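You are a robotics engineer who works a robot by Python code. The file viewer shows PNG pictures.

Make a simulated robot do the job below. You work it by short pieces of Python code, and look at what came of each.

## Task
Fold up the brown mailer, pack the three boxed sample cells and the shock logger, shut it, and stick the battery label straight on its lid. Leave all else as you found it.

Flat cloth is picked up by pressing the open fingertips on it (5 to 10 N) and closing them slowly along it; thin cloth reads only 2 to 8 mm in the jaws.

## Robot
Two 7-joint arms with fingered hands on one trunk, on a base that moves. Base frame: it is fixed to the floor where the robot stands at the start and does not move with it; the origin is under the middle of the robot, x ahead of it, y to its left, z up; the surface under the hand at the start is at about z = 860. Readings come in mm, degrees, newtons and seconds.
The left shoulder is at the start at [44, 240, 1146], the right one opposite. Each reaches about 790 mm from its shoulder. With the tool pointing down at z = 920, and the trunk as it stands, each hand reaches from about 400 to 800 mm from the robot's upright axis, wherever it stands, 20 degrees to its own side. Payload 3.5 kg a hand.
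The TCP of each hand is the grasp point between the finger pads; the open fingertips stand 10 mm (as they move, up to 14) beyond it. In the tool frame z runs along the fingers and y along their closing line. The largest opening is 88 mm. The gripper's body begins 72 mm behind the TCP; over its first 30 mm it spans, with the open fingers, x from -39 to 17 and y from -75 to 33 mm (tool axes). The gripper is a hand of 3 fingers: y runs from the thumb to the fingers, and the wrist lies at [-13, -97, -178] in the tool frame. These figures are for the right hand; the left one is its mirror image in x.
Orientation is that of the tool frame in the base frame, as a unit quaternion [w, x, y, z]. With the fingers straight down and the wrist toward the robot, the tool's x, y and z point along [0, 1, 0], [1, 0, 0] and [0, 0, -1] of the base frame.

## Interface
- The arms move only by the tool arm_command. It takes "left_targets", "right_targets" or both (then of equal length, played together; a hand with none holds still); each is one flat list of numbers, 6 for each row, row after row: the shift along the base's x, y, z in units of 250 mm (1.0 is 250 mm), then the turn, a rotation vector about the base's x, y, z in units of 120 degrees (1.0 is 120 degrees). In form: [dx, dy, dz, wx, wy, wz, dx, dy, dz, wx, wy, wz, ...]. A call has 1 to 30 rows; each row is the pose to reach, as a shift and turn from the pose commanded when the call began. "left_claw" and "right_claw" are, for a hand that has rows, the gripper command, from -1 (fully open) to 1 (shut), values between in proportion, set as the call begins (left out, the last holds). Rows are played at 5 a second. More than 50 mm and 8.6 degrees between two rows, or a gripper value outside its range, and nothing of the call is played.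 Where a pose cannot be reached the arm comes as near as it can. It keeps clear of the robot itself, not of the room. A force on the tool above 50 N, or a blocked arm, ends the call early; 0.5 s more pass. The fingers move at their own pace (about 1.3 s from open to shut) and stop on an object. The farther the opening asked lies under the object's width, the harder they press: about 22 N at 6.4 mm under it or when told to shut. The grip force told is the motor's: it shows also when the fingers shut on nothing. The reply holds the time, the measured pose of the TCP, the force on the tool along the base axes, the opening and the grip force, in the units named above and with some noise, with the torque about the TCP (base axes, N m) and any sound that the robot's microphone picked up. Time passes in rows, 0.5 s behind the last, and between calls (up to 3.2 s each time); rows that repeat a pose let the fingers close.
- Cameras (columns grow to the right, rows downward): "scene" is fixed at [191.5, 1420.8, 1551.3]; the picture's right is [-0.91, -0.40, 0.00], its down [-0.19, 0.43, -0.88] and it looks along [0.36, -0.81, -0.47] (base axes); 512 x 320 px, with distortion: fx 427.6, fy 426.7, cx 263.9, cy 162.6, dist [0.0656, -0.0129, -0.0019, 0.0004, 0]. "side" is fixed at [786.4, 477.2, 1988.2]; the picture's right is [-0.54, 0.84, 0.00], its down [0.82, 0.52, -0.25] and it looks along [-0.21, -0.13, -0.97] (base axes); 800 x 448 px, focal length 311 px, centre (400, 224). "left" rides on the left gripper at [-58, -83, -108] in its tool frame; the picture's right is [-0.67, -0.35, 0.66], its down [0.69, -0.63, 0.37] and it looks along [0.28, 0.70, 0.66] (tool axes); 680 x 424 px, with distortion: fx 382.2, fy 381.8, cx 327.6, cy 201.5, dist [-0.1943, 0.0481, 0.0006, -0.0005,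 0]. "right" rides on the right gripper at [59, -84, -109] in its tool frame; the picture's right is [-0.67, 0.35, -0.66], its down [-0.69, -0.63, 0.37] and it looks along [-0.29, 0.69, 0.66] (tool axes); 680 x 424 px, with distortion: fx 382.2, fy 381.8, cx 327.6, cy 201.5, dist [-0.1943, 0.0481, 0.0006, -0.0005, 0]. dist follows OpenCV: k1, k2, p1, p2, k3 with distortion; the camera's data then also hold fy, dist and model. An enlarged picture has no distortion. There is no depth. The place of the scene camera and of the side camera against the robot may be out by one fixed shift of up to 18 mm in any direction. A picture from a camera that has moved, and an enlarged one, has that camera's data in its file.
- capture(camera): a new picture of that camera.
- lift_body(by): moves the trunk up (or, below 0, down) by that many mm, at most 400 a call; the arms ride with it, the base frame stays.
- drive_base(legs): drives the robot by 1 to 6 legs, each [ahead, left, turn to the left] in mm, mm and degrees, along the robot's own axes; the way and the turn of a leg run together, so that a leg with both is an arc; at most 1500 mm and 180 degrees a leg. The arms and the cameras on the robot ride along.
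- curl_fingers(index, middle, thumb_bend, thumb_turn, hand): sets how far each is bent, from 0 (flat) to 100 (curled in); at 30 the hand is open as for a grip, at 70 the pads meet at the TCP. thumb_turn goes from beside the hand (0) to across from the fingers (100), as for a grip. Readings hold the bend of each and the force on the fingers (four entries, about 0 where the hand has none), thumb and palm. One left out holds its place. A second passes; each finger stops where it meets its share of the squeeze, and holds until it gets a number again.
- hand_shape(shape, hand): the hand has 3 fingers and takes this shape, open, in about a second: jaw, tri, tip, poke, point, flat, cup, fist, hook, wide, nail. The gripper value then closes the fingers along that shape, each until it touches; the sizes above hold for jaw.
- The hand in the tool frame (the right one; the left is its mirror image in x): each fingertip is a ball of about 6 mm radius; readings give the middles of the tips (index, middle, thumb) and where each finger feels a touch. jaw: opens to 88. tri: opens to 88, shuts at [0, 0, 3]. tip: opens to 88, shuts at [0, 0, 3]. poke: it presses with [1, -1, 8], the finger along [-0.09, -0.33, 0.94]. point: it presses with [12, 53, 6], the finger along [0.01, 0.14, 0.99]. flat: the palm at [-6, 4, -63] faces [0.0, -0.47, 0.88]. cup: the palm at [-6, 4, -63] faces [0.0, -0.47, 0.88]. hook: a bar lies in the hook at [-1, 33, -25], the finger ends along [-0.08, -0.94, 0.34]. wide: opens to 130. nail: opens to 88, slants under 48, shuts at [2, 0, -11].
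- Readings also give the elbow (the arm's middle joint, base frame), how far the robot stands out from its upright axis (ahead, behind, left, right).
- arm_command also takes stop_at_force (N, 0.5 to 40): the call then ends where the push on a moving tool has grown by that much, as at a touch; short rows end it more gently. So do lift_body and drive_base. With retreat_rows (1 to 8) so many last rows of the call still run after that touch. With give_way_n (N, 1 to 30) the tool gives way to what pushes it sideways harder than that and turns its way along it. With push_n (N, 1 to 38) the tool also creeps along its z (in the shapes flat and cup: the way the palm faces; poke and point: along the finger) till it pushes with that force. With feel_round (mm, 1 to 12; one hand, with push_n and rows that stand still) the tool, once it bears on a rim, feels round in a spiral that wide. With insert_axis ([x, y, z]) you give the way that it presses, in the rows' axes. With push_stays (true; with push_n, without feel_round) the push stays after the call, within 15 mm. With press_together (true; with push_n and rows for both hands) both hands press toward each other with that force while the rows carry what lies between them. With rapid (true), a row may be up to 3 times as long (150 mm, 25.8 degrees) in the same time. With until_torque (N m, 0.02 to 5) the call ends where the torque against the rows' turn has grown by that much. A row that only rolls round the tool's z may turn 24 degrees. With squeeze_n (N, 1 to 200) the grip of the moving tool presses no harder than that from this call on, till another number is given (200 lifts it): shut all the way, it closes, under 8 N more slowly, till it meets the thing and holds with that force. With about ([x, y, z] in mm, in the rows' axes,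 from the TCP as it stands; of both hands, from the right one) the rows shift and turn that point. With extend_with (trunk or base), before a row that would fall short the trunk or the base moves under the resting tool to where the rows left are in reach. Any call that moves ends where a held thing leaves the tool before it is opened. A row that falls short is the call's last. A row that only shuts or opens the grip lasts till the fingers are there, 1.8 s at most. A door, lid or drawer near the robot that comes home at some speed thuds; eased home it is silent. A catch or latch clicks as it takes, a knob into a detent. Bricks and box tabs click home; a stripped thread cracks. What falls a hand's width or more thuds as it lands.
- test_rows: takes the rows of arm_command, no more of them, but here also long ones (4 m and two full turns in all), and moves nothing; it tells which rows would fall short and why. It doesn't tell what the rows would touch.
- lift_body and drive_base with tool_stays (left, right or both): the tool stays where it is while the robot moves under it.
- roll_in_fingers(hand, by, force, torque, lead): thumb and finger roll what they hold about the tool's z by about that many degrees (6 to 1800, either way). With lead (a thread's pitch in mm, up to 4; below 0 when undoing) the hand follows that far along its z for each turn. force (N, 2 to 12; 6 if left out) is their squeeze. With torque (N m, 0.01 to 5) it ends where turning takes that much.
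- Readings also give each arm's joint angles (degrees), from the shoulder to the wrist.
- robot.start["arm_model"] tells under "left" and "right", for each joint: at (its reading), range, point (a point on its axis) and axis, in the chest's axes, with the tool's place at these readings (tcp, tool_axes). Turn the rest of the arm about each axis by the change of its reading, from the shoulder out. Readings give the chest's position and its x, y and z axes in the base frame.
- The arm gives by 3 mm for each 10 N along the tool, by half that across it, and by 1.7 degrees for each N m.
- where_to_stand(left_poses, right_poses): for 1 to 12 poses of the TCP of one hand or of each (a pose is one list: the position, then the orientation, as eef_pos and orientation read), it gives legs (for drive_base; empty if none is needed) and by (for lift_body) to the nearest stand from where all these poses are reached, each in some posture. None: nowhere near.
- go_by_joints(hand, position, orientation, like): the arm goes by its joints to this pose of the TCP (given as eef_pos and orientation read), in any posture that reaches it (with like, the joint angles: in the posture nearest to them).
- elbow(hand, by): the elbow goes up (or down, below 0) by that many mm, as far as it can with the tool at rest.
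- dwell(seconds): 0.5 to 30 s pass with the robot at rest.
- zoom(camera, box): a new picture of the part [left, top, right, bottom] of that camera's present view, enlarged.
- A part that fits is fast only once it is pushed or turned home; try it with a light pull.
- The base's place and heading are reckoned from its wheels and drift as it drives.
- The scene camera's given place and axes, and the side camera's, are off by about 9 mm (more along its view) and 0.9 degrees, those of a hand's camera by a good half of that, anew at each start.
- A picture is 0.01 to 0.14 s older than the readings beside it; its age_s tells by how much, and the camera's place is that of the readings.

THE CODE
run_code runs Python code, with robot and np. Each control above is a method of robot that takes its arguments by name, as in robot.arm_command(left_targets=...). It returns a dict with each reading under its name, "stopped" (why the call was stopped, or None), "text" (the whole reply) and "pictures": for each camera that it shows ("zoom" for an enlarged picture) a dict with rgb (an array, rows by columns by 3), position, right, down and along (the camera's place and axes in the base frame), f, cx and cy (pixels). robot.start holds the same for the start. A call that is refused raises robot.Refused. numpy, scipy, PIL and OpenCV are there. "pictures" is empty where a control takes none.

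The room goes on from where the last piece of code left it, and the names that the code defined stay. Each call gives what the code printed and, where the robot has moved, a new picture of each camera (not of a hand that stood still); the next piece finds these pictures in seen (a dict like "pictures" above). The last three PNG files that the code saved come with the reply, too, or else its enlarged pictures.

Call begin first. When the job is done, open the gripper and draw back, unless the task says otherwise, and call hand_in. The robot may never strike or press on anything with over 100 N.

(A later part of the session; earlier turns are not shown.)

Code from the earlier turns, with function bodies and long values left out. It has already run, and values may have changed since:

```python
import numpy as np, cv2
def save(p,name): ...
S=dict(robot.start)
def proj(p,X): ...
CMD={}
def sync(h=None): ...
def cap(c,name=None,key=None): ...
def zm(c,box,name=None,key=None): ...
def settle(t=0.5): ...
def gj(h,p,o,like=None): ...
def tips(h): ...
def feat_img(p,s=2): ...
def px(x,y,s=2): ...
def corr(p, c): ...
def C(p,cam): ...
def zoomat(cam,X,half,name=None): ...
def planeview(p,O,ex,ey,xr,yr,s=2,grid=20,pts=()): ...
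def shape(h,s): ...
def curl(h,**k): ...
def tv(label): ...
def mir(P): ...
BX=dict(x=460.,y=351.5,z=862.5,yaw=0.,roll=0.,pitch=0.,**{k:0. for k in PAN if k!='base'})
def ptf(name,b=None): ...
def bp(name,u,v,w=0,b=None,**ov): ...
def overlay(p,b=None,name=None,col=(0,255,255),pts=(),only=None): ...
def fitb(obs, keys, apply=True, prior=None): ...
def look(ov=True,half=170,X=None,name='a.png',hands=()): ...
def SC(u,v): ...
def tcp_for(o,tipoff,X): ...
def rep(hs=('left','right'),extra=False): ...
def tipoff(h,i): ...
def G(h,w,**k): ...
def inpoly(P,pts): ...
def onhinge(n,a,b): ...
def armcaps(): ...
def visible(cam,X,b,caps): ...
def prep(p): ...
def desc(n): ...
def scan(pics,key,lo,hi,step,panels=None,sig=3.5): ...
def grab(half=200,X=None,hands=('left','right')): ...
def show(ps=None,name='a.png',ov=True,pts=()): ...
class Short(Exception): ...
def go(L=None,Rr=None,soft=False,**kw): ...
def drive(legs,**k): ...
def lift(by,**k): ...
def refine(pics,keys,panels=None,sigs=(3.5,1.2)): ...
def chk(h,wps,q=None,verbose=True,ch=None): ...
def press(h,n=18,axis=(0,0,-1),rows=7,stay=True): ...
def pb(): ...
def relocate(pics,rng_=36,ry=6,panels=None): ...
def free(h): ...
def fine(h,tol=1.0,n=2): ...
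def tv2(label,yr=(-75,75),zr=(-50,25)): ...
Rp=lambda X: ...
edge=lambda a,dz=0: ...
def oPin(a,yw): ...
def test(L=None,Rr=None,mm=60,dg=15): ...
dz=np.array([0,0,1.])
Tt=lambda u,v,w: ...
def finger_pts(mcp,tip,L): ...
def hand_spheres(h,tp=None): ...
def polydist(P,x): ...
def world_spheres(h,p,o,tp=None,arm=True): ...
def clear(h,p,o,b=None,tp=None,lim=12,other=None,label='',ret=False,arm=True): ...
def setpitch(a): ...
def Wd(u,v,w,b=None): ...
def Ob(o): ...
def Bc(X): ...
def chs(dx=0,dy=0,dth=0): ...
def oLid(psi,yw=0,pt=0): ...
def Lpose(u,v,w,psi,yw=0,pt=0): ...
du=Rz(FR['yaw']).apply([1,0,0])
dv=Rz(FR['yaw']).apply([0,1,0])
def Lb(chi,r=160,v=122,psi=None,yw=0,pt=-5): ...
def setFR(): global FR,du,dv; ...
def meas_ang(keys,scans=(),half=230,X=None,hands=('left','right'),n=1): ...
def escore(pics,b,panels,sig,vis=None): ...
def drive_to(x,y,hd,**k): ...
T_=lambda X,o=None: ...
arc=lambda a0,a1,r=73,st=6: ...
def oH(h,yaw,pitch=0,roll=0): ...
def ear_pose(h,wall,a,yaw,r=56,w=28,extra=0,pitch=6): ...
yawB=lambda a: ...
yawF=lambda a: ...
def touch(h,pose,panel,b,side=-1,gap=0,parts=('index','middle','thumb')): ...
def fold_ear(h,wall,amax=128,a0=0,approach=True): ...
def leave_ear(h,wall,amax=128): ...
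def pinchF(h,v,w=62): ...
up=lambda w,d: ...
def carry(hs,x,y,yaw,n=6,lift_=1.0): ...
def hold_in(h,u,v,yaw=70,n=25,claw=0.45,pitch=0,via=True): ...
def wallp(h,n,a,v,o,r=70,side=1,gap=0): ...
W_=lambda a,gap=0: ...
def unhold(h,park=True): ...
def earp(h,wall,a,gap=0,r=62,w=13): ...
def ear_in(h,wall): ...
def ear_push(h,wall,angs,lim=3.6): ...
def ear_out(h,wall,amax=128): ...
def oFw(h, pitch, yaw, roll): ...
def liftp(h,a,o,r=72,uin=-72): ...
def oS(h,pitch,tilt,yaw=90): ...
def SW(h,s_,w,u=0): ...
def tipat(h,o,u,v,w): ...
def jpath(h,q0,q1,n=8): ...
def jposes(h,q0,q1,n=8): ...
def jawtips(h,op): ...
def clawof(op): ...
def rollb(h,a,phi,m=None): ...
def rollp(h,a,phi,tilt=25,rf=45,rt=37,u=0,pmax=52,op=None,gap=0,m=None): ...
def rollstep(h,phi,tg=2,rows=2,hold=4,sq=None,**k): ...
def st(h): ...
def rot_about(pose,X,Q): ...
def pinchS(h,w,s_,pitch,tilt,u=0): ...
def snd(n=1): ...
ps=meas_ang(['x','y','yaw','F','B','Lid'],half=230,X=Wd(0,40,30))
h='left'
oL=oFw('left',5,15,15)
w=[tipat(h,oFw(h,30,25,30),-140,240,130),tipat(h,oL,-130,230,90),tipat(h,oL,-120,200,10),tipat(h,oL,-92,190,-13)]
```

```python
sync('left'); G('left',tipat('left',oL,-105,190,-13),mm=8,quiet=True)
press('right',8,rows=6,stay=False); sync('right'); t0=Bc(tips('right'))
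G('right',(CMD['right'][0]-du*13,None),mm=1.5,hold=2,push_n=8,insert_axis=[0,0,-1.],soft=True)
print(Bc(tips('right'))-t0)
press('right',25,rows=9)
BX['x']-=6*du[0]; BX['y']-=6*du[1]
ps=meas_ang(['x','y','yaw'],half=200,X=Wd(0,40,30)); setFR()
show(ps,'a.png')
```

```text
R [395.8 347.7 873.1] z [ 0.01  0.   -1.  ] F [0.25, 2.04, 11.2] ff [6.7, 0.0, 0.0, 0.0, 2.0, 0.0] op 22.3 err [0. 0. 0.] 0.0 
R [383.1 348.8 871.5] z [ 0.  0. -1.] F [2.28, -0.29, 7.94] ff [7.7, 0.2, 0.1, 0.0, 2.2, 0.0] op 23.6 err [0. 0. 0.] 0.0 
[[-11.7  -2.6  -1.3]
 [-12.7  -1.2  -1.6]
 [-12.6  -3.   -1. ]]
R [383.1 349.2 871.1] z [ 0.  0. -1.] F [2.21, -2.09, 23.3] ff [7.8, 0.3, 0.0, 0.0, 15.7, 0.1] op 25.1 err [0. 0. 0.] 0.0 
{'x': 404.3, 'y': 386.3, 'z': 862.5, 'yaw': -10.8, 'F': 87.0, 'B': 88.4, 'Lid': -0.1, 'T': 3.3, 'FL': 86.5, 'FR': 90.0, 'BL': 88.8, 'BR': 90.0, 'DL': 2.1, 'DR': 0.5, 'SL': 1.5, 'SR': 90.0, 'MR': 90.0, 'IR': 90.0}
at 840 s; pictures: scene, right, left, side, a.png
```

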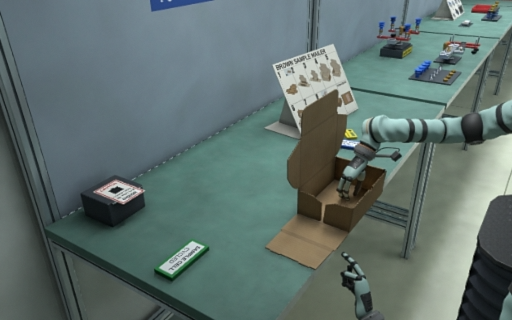

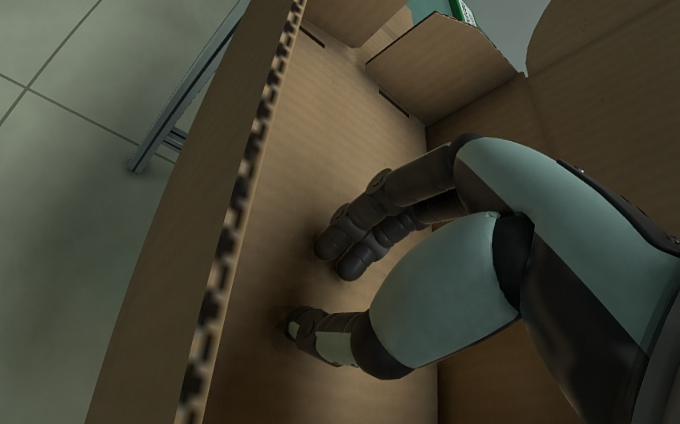

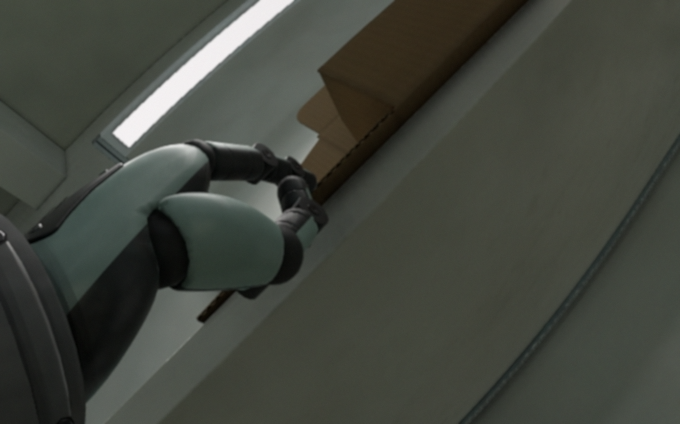

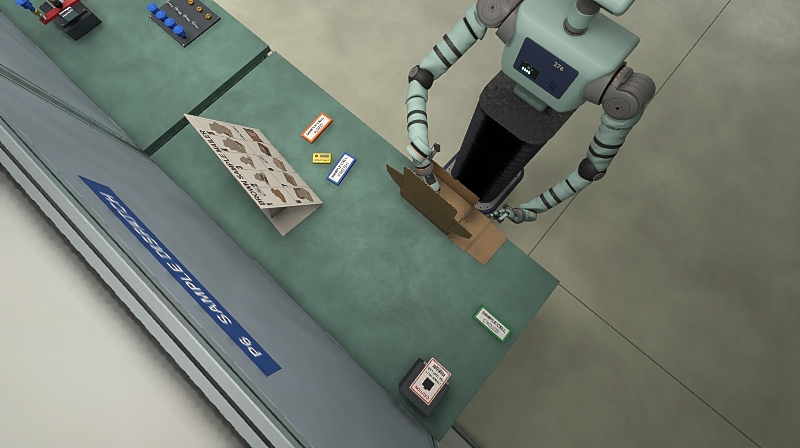

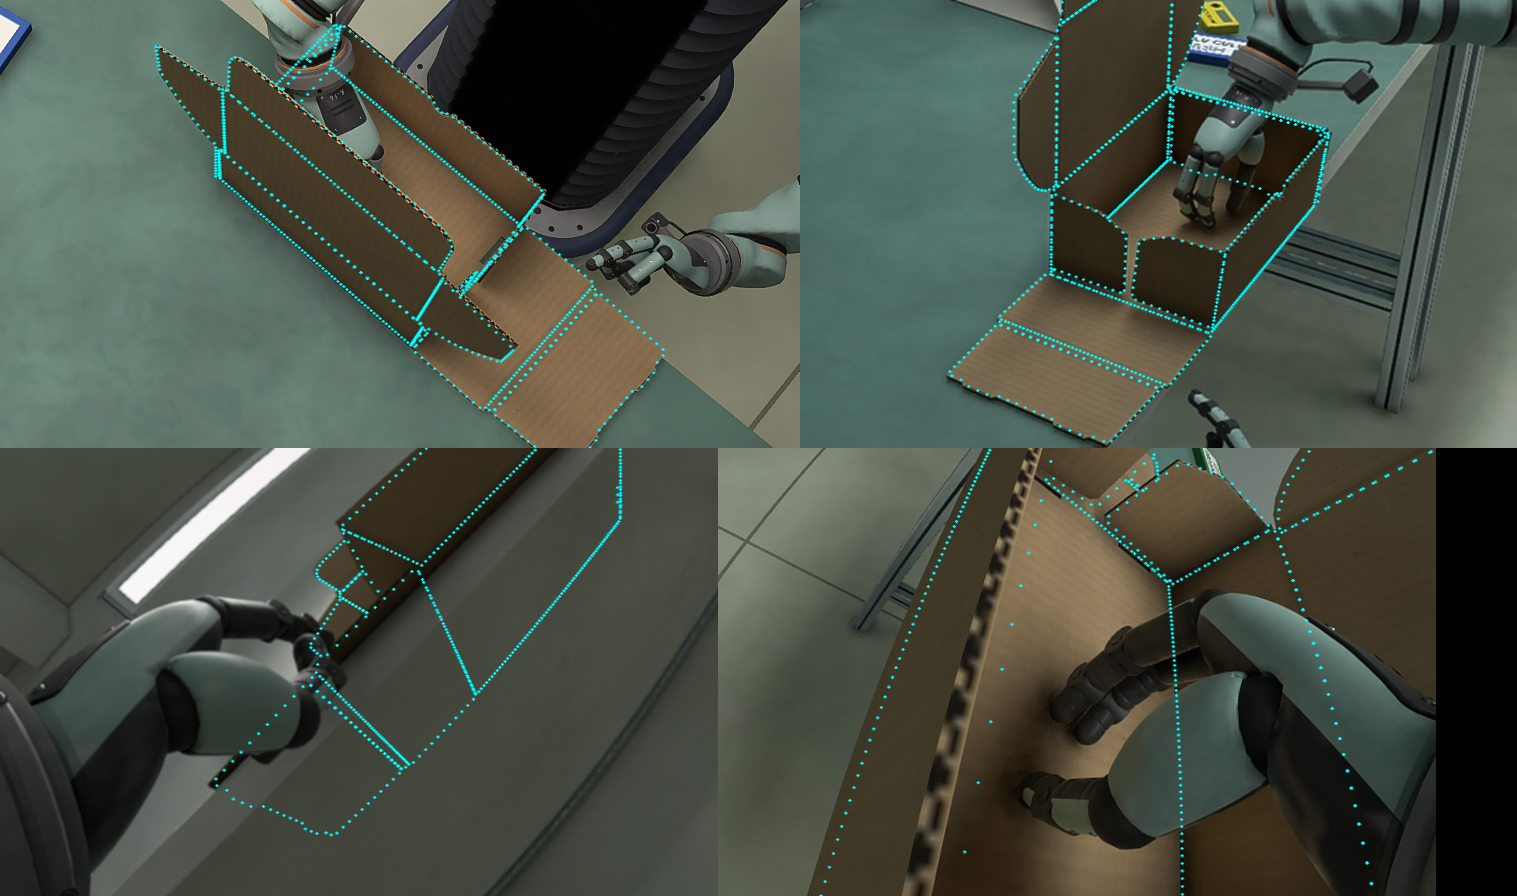

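```python
h='left'; oL=oFw('left',5,15,15); sync(h)
G(h,tipat(h,oL,-86,190,-13),mm=6,hold=2,quiet=True); fine(h,n=1)
G(h,tipat(h,oL,-76,190,-12),mm=3,hold=2,stop_at_force=2); print(Bc(tips(h)[0]))
sync(h)
r=G(h,[tipat(h,oL,-75.5,191,-3),tipat(h,oL,-72,191,5),tipat(h,oL,-66,190,14)],mm=4,hold=3); print(Bc(tips(h)[0]))
if 0.7<S[h+'_finger forces'][0]<4:
    G(h,[liftp(h,a,oL,r=70,uin=-64) for a in (25,32,40,47,54,62)],mm=7,hold=3)
    BX['SL']=62
ps=meas_ang(['SL','B','Lid','DL'],half=150,X=Wd(20,120,100))
show(ps,'a.png'); show(ps[:2],'b.png',ov=False)
```

```text
L [364.1 615.3 803.7] z [ 0.9  -0.43 -0.09] F [-0.14, 0.14, -0.09] ff [0.0, 0.0, 0.0, 0.0, 0.0, 0.1] op 0.0 err [1.1 2.  0.7] 0.1 
L [373.6 613.  803.4] z [ 0.9  -0.43 -0.09] F [0.16, -0.07, 0.03] ff [0.1, 0.0, 0.0, 0.0, 0.1, 0.0] op 0.0 err [ 0.8  1.6 -0.6] 0.1 
[-75.7 191.7 -12.6]
L [384.6 607.6 828.8] z [ 0.9  -0.43 -0.08] F [-0.12, 0.63, -1.63] ff [1.8, 0.0, 0.1, 0.0, 0.0, 0.0] op 80.6 err [ 1.9 -1.9 -1.2] 0.2 
[-63.1 189.1  12.8]
L [378.9 576.  871.9] z [ 0.9  -0.43 -0.09] F [0.45, 1.23, -1.25] ff [1.9, 0.1, 0.0, 0.0, 0.0, 0.0] op 80.6 err [ 1.1 -1.6 -0.7] 0.1 
{'x': 404.3, 'y': 386.3, 'z': 862.5, 'yaw': -10.8, 'F': 87.0, 'B': 88.4, 'Lid': -0.1, 'T': 3.3, 'FL': 86.5, 'FR': 90.0, 'BL': 88.8, 'BR': 90.0, 'DL': 3.5, 'DR': 0.5, 'SL': 64.1, 'SR': 90.0, 'MR': 90.0, 'IR': 90.0}
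at 850 s; pictures: scene, left, side, a.png, b.png
```

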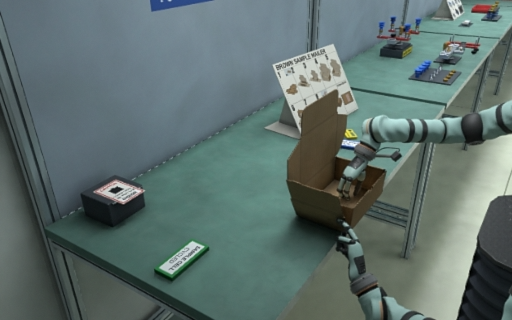

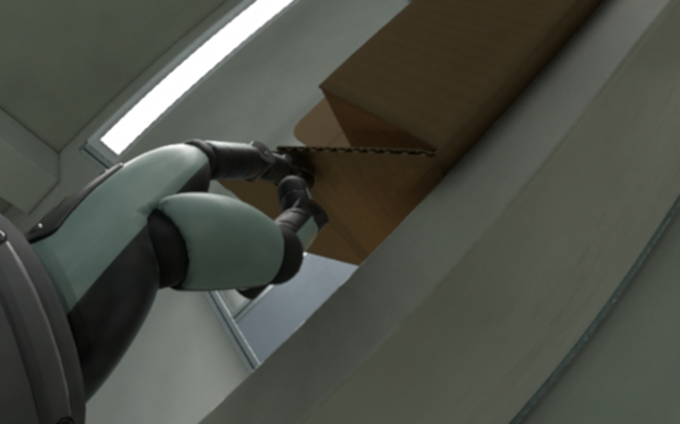

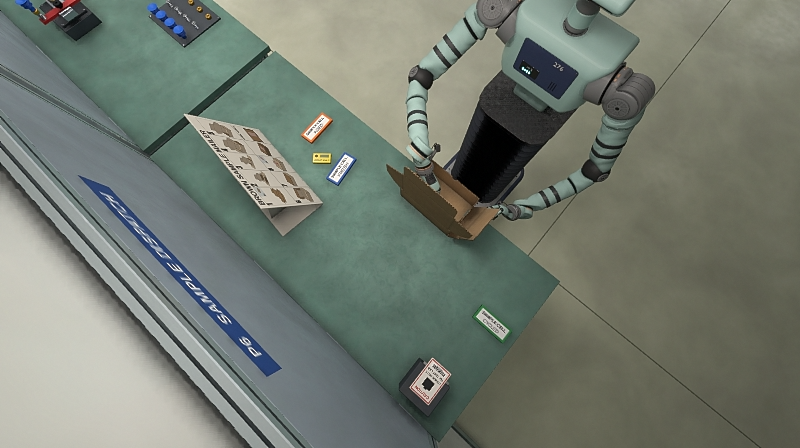

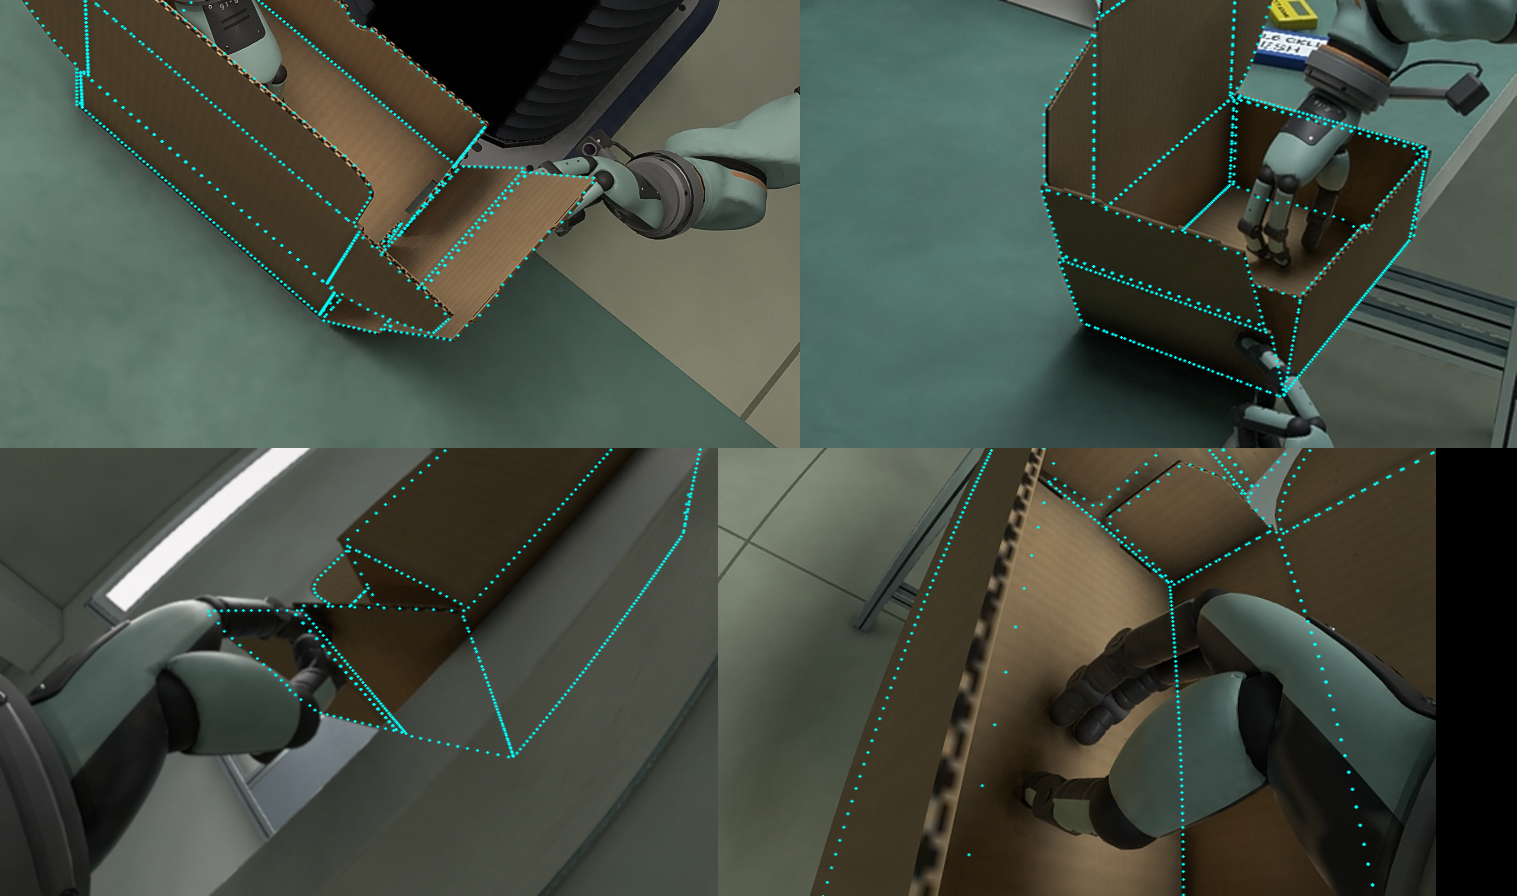

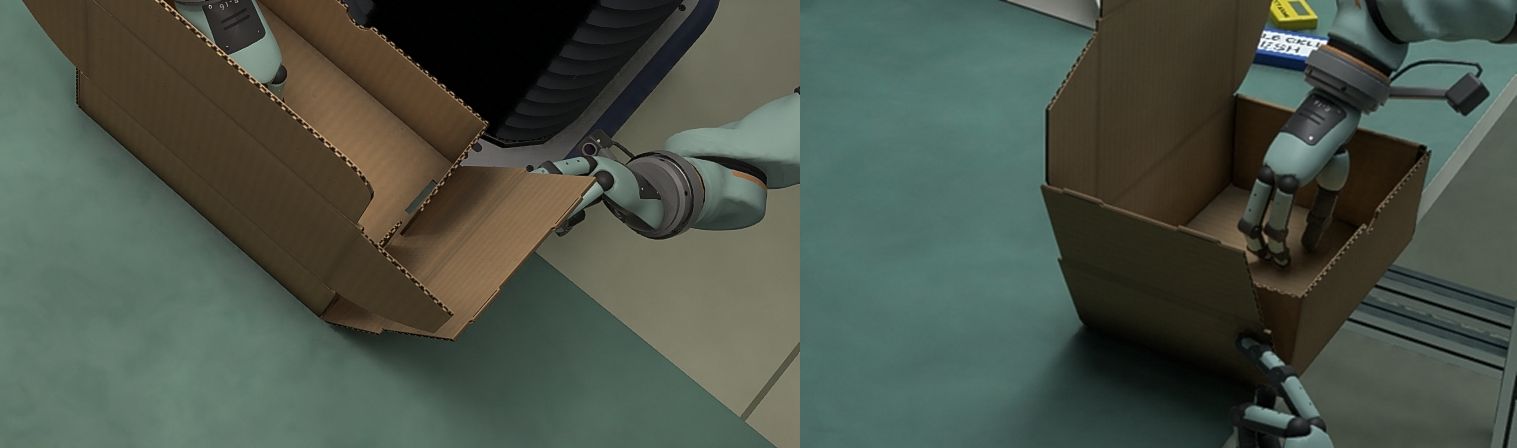

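```python
G(h,[liftp(h,a,oL,r=68,uin=-64) for a in (67,72)],mm=4,hold=3)
G(h,[liftp(h,a,oL,r=68,uin=-64) for a in (76,80)],mm=4,hold=3)
G(h,[liftp(h,a,oL,r=68,uin=-64) for a in (84,87)],mm=3,hold=3)
print(Bc(tips(h)[0])); BX['SL']=87
ps=meas_ang(['SL','ML','IL','B','Lid','DL'],half=150,X=Wd(20,120,100))
show(ps,'a.png'); show(ps[:2],'b.png',ov=False)
```

```text
L [376.8 565.4 876.3] z [ 0.9  -0.43 -0.09] F [-0.17, 1.77, -0.48] ff [1.3, 0.0, 0.1, 0.0, 0.1, 0.0] op 80.6 err [ 0.3 -0.9  0.1] 0.1 
L [377.2 556.7 880.5] z [ 0.9  -0.43 -0.09] F [0.37, 1.44, -0.52] ff [1.1, 0.0, 0.0, 0.1, 0.0, 0.1] op 0.0 err [ 2.4 -1.2 -0.6] 0.3 
L [372.4 548.5 882.6] z [ 0.9  -0.43 -0.09] F [0.31, 1.4, -0.05] ff [1.2, 0.1, 0.0, 0.0, 0.1, 0.0] op 0.0 err [ 0.3 -1.6  0.8] 0.3 
[-63.9 127.5  66.8]
{'x': 404.3, 'y': 386.3, 'z': 862.5, 'yaw': -10.8, 'F': 87.0, 'B': 88.4, 'Lid': -0.1, 'T': 3.3, 'FL': 86.5, 'FR': 90.0, 'BL': 88.8, 'BR': 90.0, 'DL': 3.6, 'DR': 0.5, 'SL': 90.4, 'SR': 90.0, 'ML': -0.4, 'MR': 90.0, 'IL': -1.0, 'IR': 90.0}
at 855 s; pictures: scene, left, side, a.png, b.png
```

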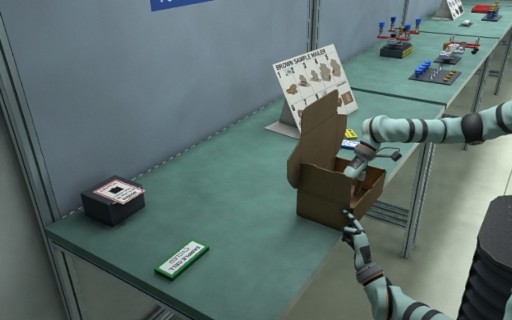

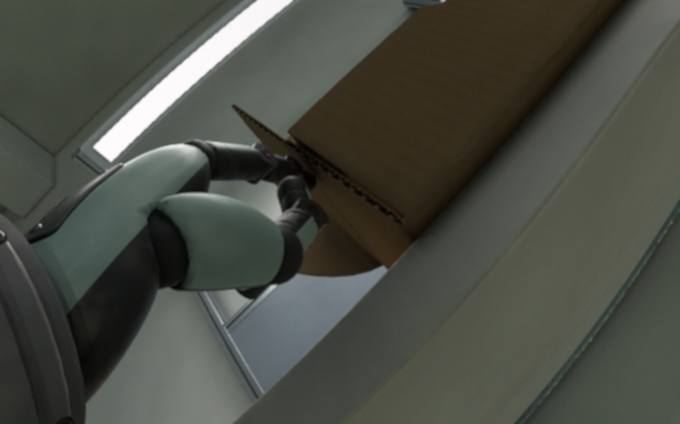

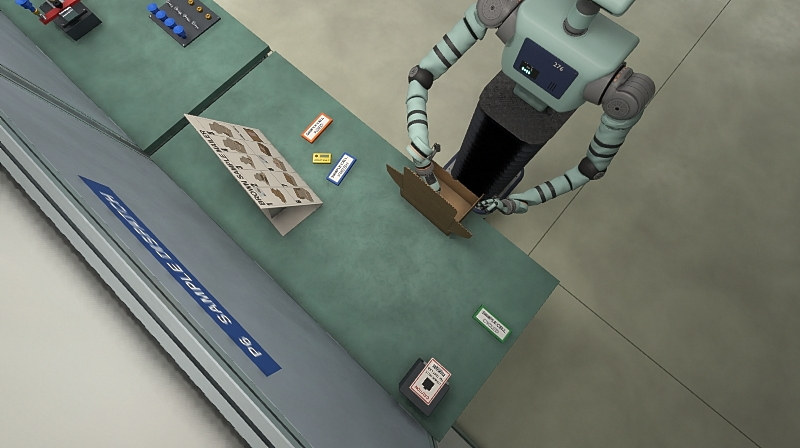

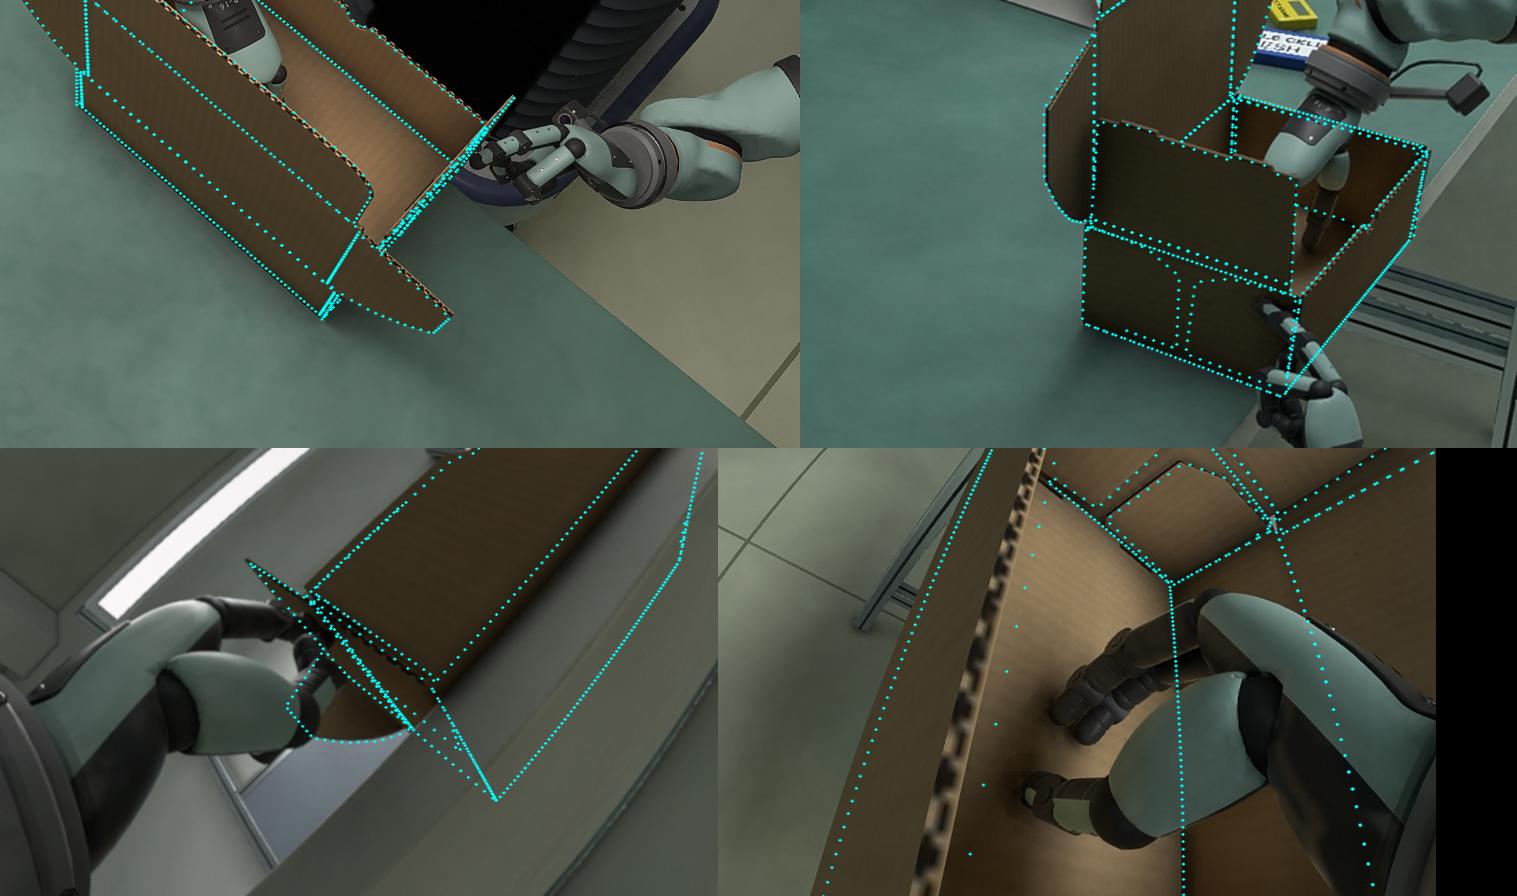

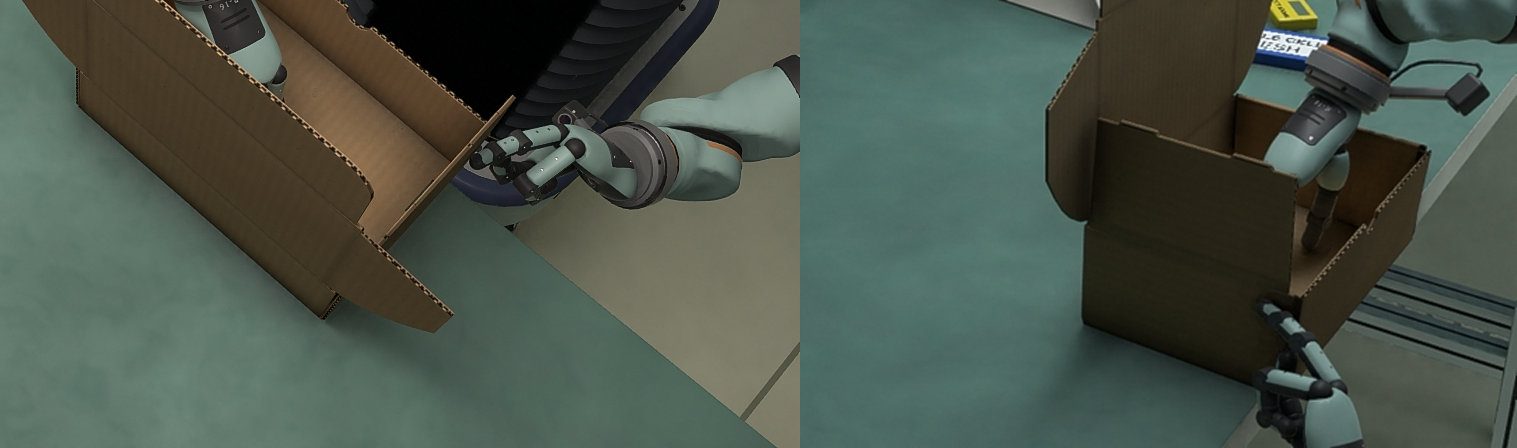

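```python
sync(h)
G(h,[liftp(h,a,oL,r=68,uin=-64) for a in (75,60,48,38)],mm=10,hold=1,quiet=True,soft=True)
G(h,[tipat(h,oL,-110,200,40),tipat(h,oFw(h,20,25,20),-130,260,110)],mm=25)
shape(h,'jaw'); sync(h)
BX.update(SL=56,ML=0,IL=0,FL=90,BL=90)
ps=meas_ang(['SL','B','Lid'],scans=[('SL',44,72)],half=150,X=Wd(20,120,100))
show(ps,'a.png'); print(S[h+'_joint angles'])
a0=BX['SL']; P0=rollp(h,a0,0,gap=12)[0]
pre=[(P0[0]-du*130+dz*25+dv*25,oS(h,50,50)),(P0[0]-du*60+dz*5+dv*15,oS(h,52,35)),P0]
for x in pre: clear(h,*x,tp=jawtips(h,88),lim=15)
path=[rollp(h,a,phi)[0] for a,phi in [(a0,0),(90,0),(90,40),(90,75),(90,110),(90,150)]]+[pinchS(h,25,10,4,5),pinchS(h,26,0,17,5)]
for i in range(1,len(pre+path)+1): chk(h,(pre+path)[:i])
test(L=pre+path)
```

```text
L [327.5 700.2 929.2] z [ 0.76 -0.54 -0.35] F [0.1, 0.8, 0.6] ff [0.0, 0.1, 0.0, 0.1, 0.0, 0.0] op 0.0 err [-0.6  1.4 -1.5] 0.5 
{'x': 404.3, 'y': 386.3, 'z': 862.5, 'yaw': -10.8, 'F': 87.0, 'B': 88.4, 'Lid': -0.1, 'T': 3.3, 'FL': 90.0, 'FR': 90.0, 'BL': 90.0, 'BR': 90.0, 'DL': 3.6, 'DR': 0.5, 'SL': 56.0, 'SR': 90.0, 'MR': 90.0, 'IR': 90.0}
[-9.4, 59.7, -25.3, 103.3, 15.3, 50.1, -14.4]
 left clear
 left clear
 left middle2/IL:11 index2/IL:11 middle1/IL:11 index1/IL:15
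chk left ok (38, 0, [-0.0, 70.0, -32.0, 106.0, 7.0, 48.0, -9.0]) end [ -0.  70. -32. 106.   7.  48.  -9.] elbow [  19.  988. 1095.]
chk left ok (38, 0, [-0.0, 70.0, -32.0, 106.0, 7.0, 48.0, -9.0]) end [ 26.  65. -51.  83.  -6.  61.  11.] elbow [ 111.  949. 1092.]
chk left ok (38, 0, [-0.0, 70.0, -32.0, 106.0, 7.0, 48.0, -9.0]) end [ 43.  55. -60.  60. -18.  76.  22.] elbow [ 178.  889. 1088.]
chk left ok (38, 0, [-0.0, 70.0, -32.0, 106.0, 7.0, 48.0, -9.0]) end [ 43.  56. -60.  63. -17.  72.  23.] elbow [ 177.  891. 1090.]
chk left ok (38, 0, [-0.0, 70.0, -32.0, 106.0, 7.0, 48.0, -9.0]) end [ 44.  55. -58.  77. -12.  55.  31.] elbow [ 182.  886. 1091.]
chk left ok (38, 0, [-0.0, 70.0, -32.0, 106.0, 7.0, 48.0, -9.0]) end [ 45.  51. -59.  78. -12.  49.  31.] elbow [ 187.  871. 1080.]
chk left ok (38, 0, [-0.0, 70.0, -32.0, 106.0, 7.0, 48.0, -9.0]) end [ 46.  48. -61.  78. -13.  45.  32.] elbow [ 192.  858. 1074.]
chk left ok (38, 0, [-0.0, 70.0, -32.0, 106.0, 7.0, 48.0, -9.0]) end [ 57.  54. -75.  86. -18.  27.  47.] elbow [ 218.  860. 1127.]
chk left ok (38, 0, [-0.0, 70.0, -32.0, 106.0, 7.0, 48.0, -9.0]) end [  80.   54. -101.   91.  -23.   12.   68.] elbow [ 253.  828. 1209.]
chk left ok (36, 9, [88.0, 43.0, -111.0, 72.0, -30.0, 39.0, 77.0]) end [  88.   43. -111.   72.  -30.   39.   77.] elbow [ 273.  766. 1223.]
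chk left ok (36, 9, [88.0, 43.0, -111.0, 72.0, -30.0, 39.0, 77.0]) end [ 75.  47. -96.  68. -28.  48.  63.] elbow [ 258.  803. 1177.]
18 rows: every row is in reach
at 860 s; pictures: scene, left, side, a.png
```

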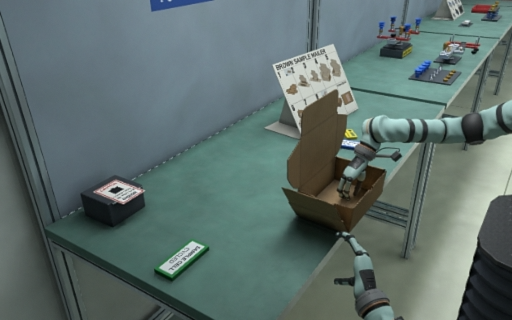

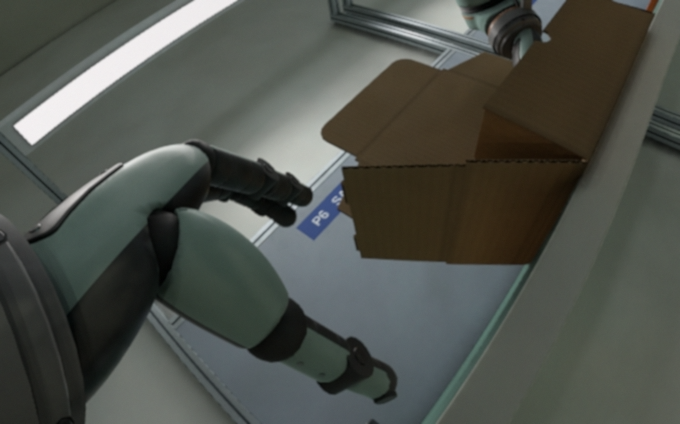

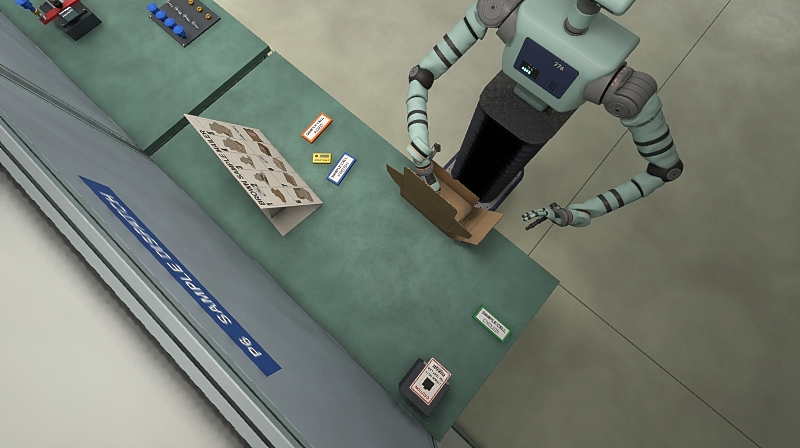

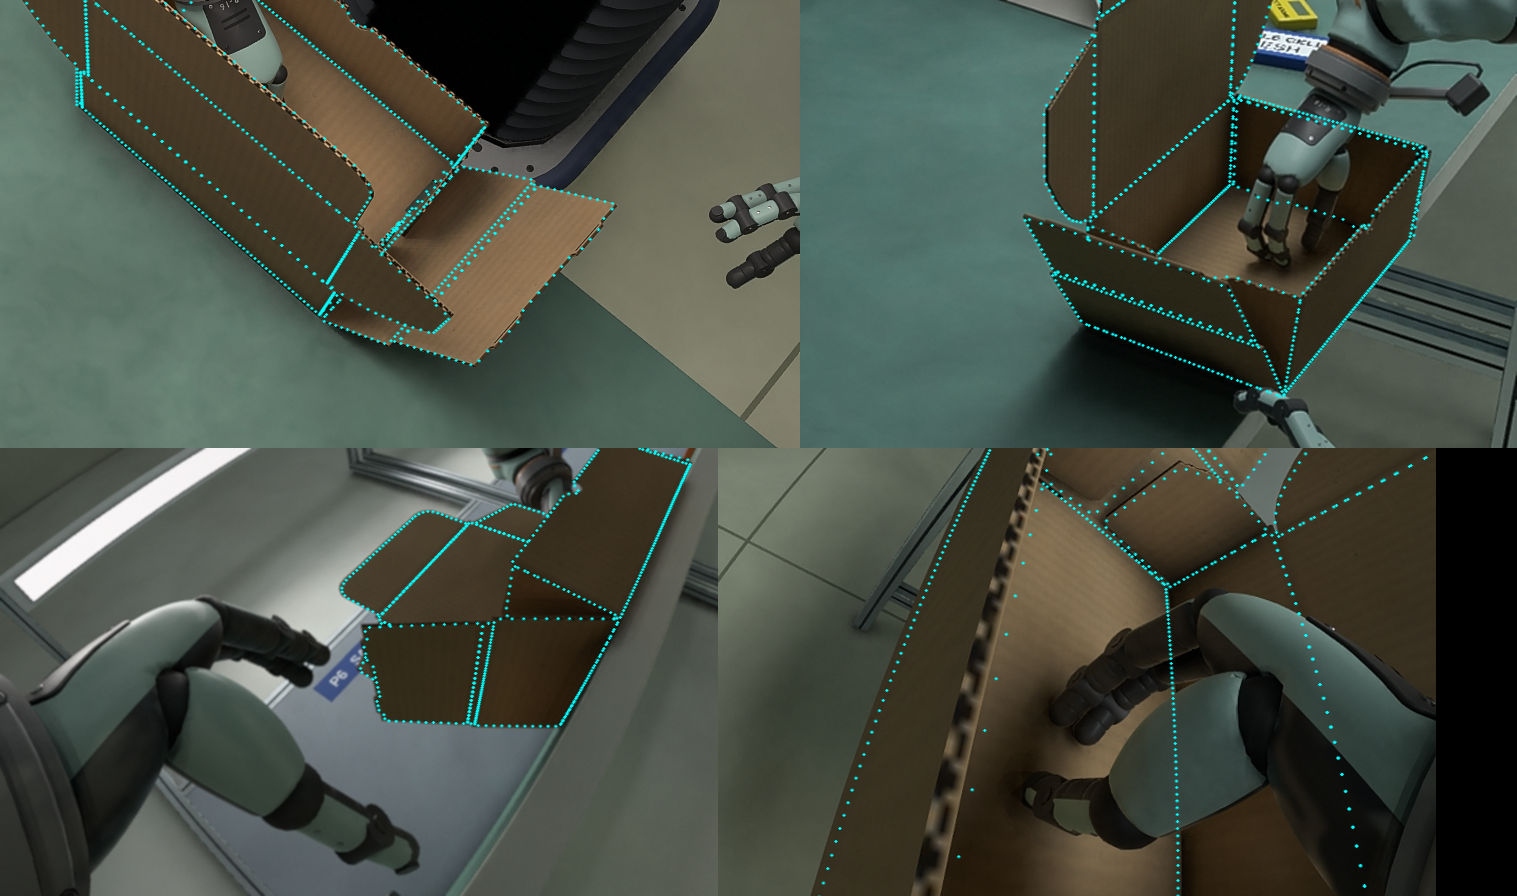

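```python
sync(h)
G(h,pre[:2],mm=25,lc=-1,quiet=True); sync(h); G(h,pre[2:],mm=15,hold=2); fine(h,tol=1.5,n=1)
G(h,[rollp(h,a,0)[0] for a in (a0,65,74,82,90)],mm=10,hold=3)
r=G(h,[rollp(h,90,f)[0] for f in (10,20,30)],mm=8,hold=3)
assert np.linalg.norm(r[h+'_mean force'])<5
r=G(h,[rollp(h,90,f)[0] for f in (40,50,60)],mm=8,hold=3)
assert np.linalg.norm(r[h+'_mean force'])<5
for f in (72,84,96,108,120):
    if rollstep(h,f,tg=3,sq=12)>6: break
BX.update(SL=89,ML=78,IL=f-80)
ps=meas_ang(['SL','ML','IL'],half=130,X=Wd(0,100,60))
show(ps,'a.png')
```

```text
L [448.9 620.4 924.8] z [ 0.29 -0.78 -0.56] F [-0.24, -0.14, -0.2] ff [0.0, 0.0, 0.0, 0.0, 0.0, 0.0] op 85.9 err [ 0.5 -3.5  0.9] 0.4 
L [448.7 624.1 923.1] z [ 0.28 -0.78 -0.56] F [0.25, -0.14, 0.14] ff [0.0, 0.0, 0.0, 0.1, 0.0, 0.0] op 85.9 err [ 0.3  0.2 -0.8] 0.3 
L [434.6 543.4 958.3] z [ 0.28 -0.78 -0.56] F [-0.15, 0.39, 0.01] ff [0.6, 0.1, 0.1, 0.0, 0.0, 0.1] op 85.5 err [1.7 1.1 0.8] 0.3 
L [430.1 517.5 954. ] z [ 0.28 -0.78 -0.56] F [0.32, 2.16, 0.29] ff [2.1, 0.1, 0.0, 0.0, 0.1, 0.0] op 87.0 err [ 2.2  1.7 -0.3] 0.2 
L [424.8 494.4 939.4] z [ 0.28 -0.78 -0.56] F [0.37, 1.44, 1.7] ff [2.5, 0.0, 0.0, 0.0, 0.0, 0.0] op 87.3 err [1.  0.  1.4] 0.2 
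72 op 78 75.2 F [-0.4  2.6  1.3] ff [1.6, 0.0, 0.0, 0.0, 0.8, 0.0] tips [-3.5 71.4 99.3] [  1.4 127.2  34.9] 
84 op 73 75.6 F [-0.5  2.3  1.8] ff [2.0, 0.0, 0.0, 0.1, 1.4, 0.1] tips [-1.2 68.9 88.9] [  2.9 126.9  34.8] 
96 op 67 75.2 F [-0.   1.2  1.7] ff [1.5, 0.1, 0.1, 0.1, 0.4, 0.0] tips [-2.6 66.  79.2] [  3.1 127.2  35.1] 
108 op 61 70.3 F [0.5 0.6 1.6] ff [1.7, 0.0, 0.0, 0.0, 0.4, 0.0] tips [-2.6 65.4 71.6] [  0.9 127.6  34.2] 
120 op 55 58.4 F [0.4 0.4 0.8] ff [1.7, 0.0, 0.0, 0.0, 1.8, 0.1] tips [-4.3 66.9 63.9] [  1.3 127.5  34.8] stopped in row 3 (left hand): the held thing left the tool; 
{'x': 404.3, 'y': 386.3, 'z': 862.5, 'yaw': -10.8, 'F': 87.0, 'B': 88.4, 'Lid': -0.1, 'T': 3.3, 'FL': 90.0, 'FR': 90.0, 'BL': 90.0, 'BR': 90.0, 'DL': 3.6, 'DR': 0.5, 'SL': 88.6, 'SR': 90.0, 'ML': 77.3, 'MR': 90.0, 'IL': 38.6, 'IR': 90.0}
at 879 s; pictures: scene, left, side, a.png
```

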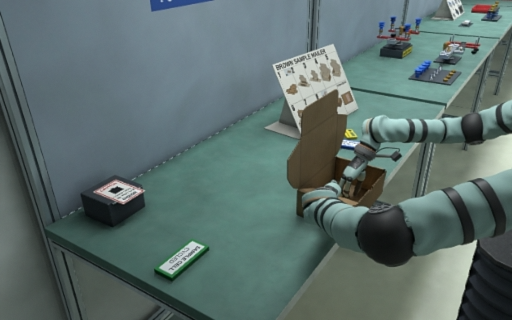

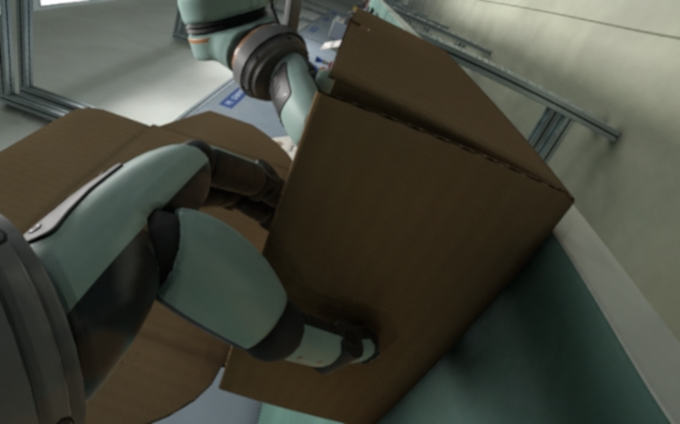

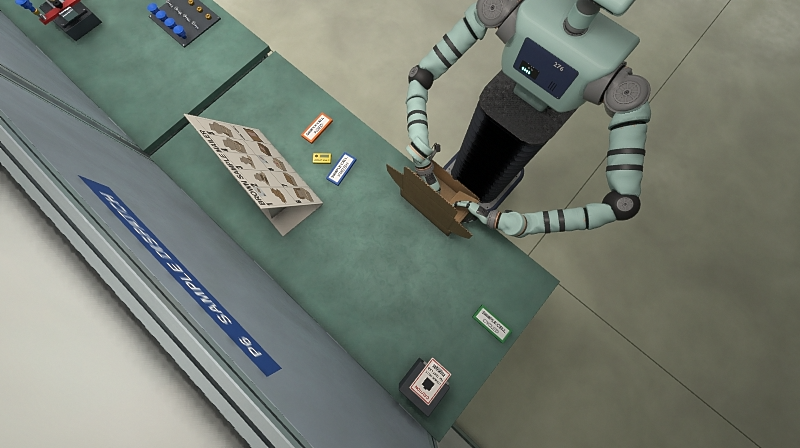

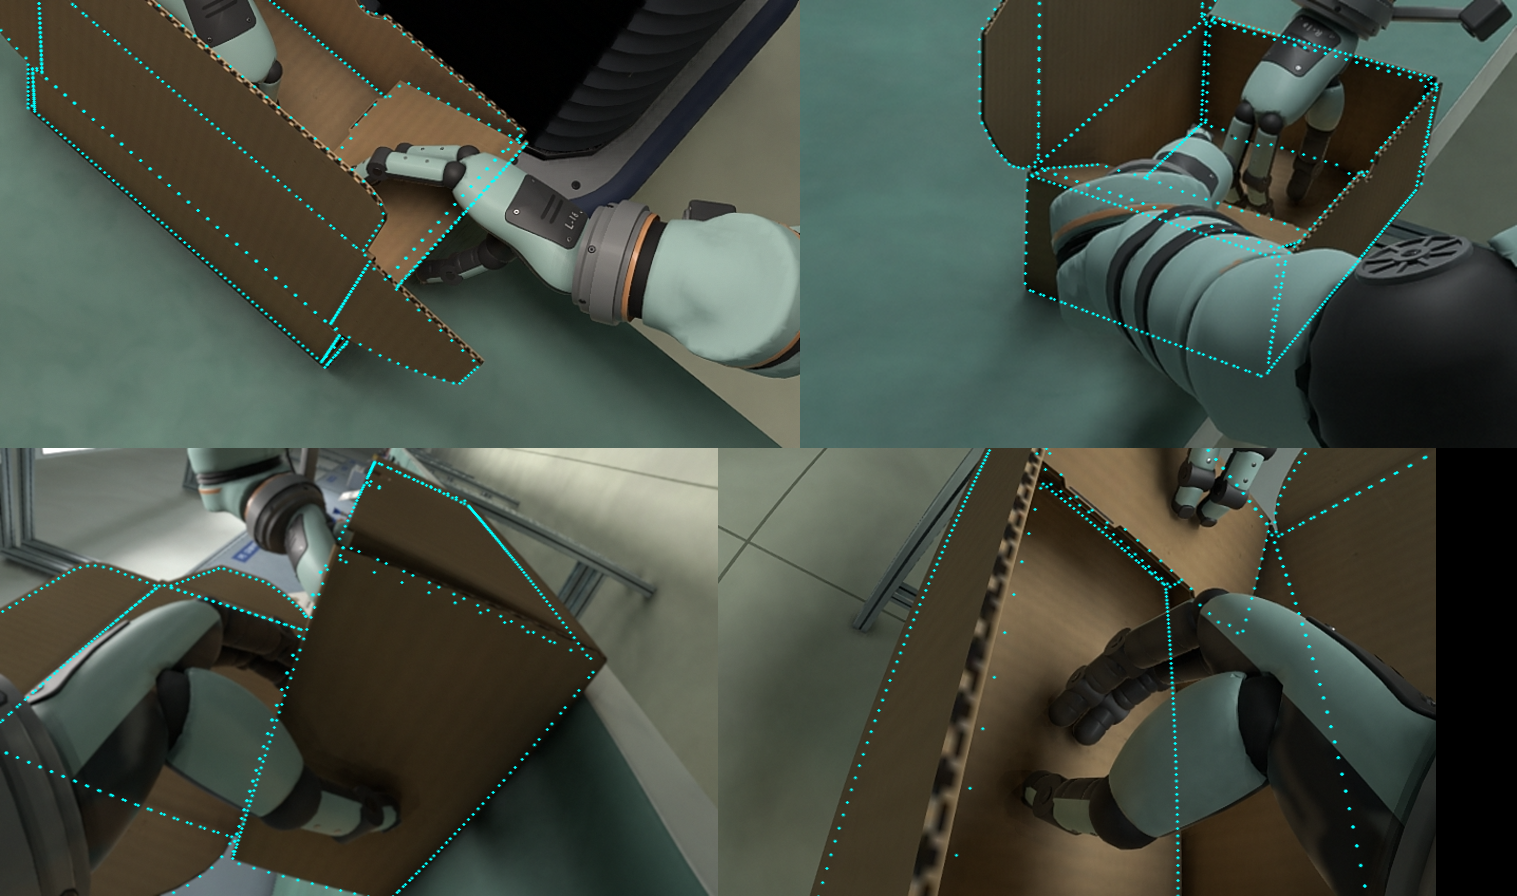

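```python
for f,rf,rt,tl in ((131,48,33,20),(143,52,29,14),(152,55,25,9),(159,57,23,5)):
    if rollstep(h,f,tg=3,rows=3,rf=rf,rt=rt,tilt=tl)>7: break
rep(extra=True)
p=C(cap('right'),'right'); u,v=proj(p,Wd(0,105,10))[0]; ZBX=[u-120,max(0,v-75),u+120,max(0,v-75)+150]
save(zm('right',ZBX),'a.png')
```

```text
131 op 51 45.9 F [ 1.5 -0.3  2.2] ff [2.0, 0.0, 0.0, 0.0, 0.5, 0.1] tips [-3.9 72.1 53.1] [  1.5 127.9  33.5] 
143 op 45 43.7 F [ 0.4 -0.2  3. ] ff [2.3, 0.0, 0.0, 0.0, 0.0, 0.0] tips [-3.9 73.8 42.2] [  1.  128.8  28.1] 
152 op 39 37.4 F [-0.3  2.3  3.5] ff [1.5, 0.1, 0.0, 0.0, 1.7, 0.1] tips [-4.4 79.  34.1] [ -0.  125.9  25.1] 
159 op 34 31.4 F [0.4 0.4 2. ] ff [1.3, 0.2, 0.0, 0.0, 0.2, 0.0] tips [-5.5 83.8 29.1] [ -0.  129.   22.4] 
L [424.  491.3 892.5] z [ 0.05 -0.19 -0.98] F [0.45, 0.34, 2.03] ff [1.3, 0.2, 0.0, 0.0, 0.2, 0.0] op 31.4 err [-0.  -0.3  0.1] 0.2 
   g 0.1 bend [55.0, 56.0, 55.0, 100.0] tips [[414.6, 469.7, 893.1], [429.7, 467.9, 894.6], [428.4, 513.0, 886.4]] J [84.0, 45.4, -106.5, 72.7, -25.8, 41.3, 70.2] touch [[-4.4, 16.9, 4.6], None, None]
R [382.6 348.9 871.5] z [ 0.01  0.   -1.  ] F [-0.17, -0.96, 24.02] ff [9.6, 0.0, 0.1, 0.0, 14.5, 0.0] op 24.8 err [-0.5 -0.3  0.4] 0.4 
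   g 2.2 bend [62.0, 61.0, 58.0, 100.0] tips [[386.6, 363.4, 868.7], [399.0, 359.2, 868.0], [375.6, 334.3, 869.1]] J [47.8, 27.7, -41.7, 80.9, 86.5, -74.3, -8.0] touch [[8.5, 16.2, 9.1], None, [2.7, -20.3, 8.7]]
at 886 s; pictures: scene, left, side, a.png
```

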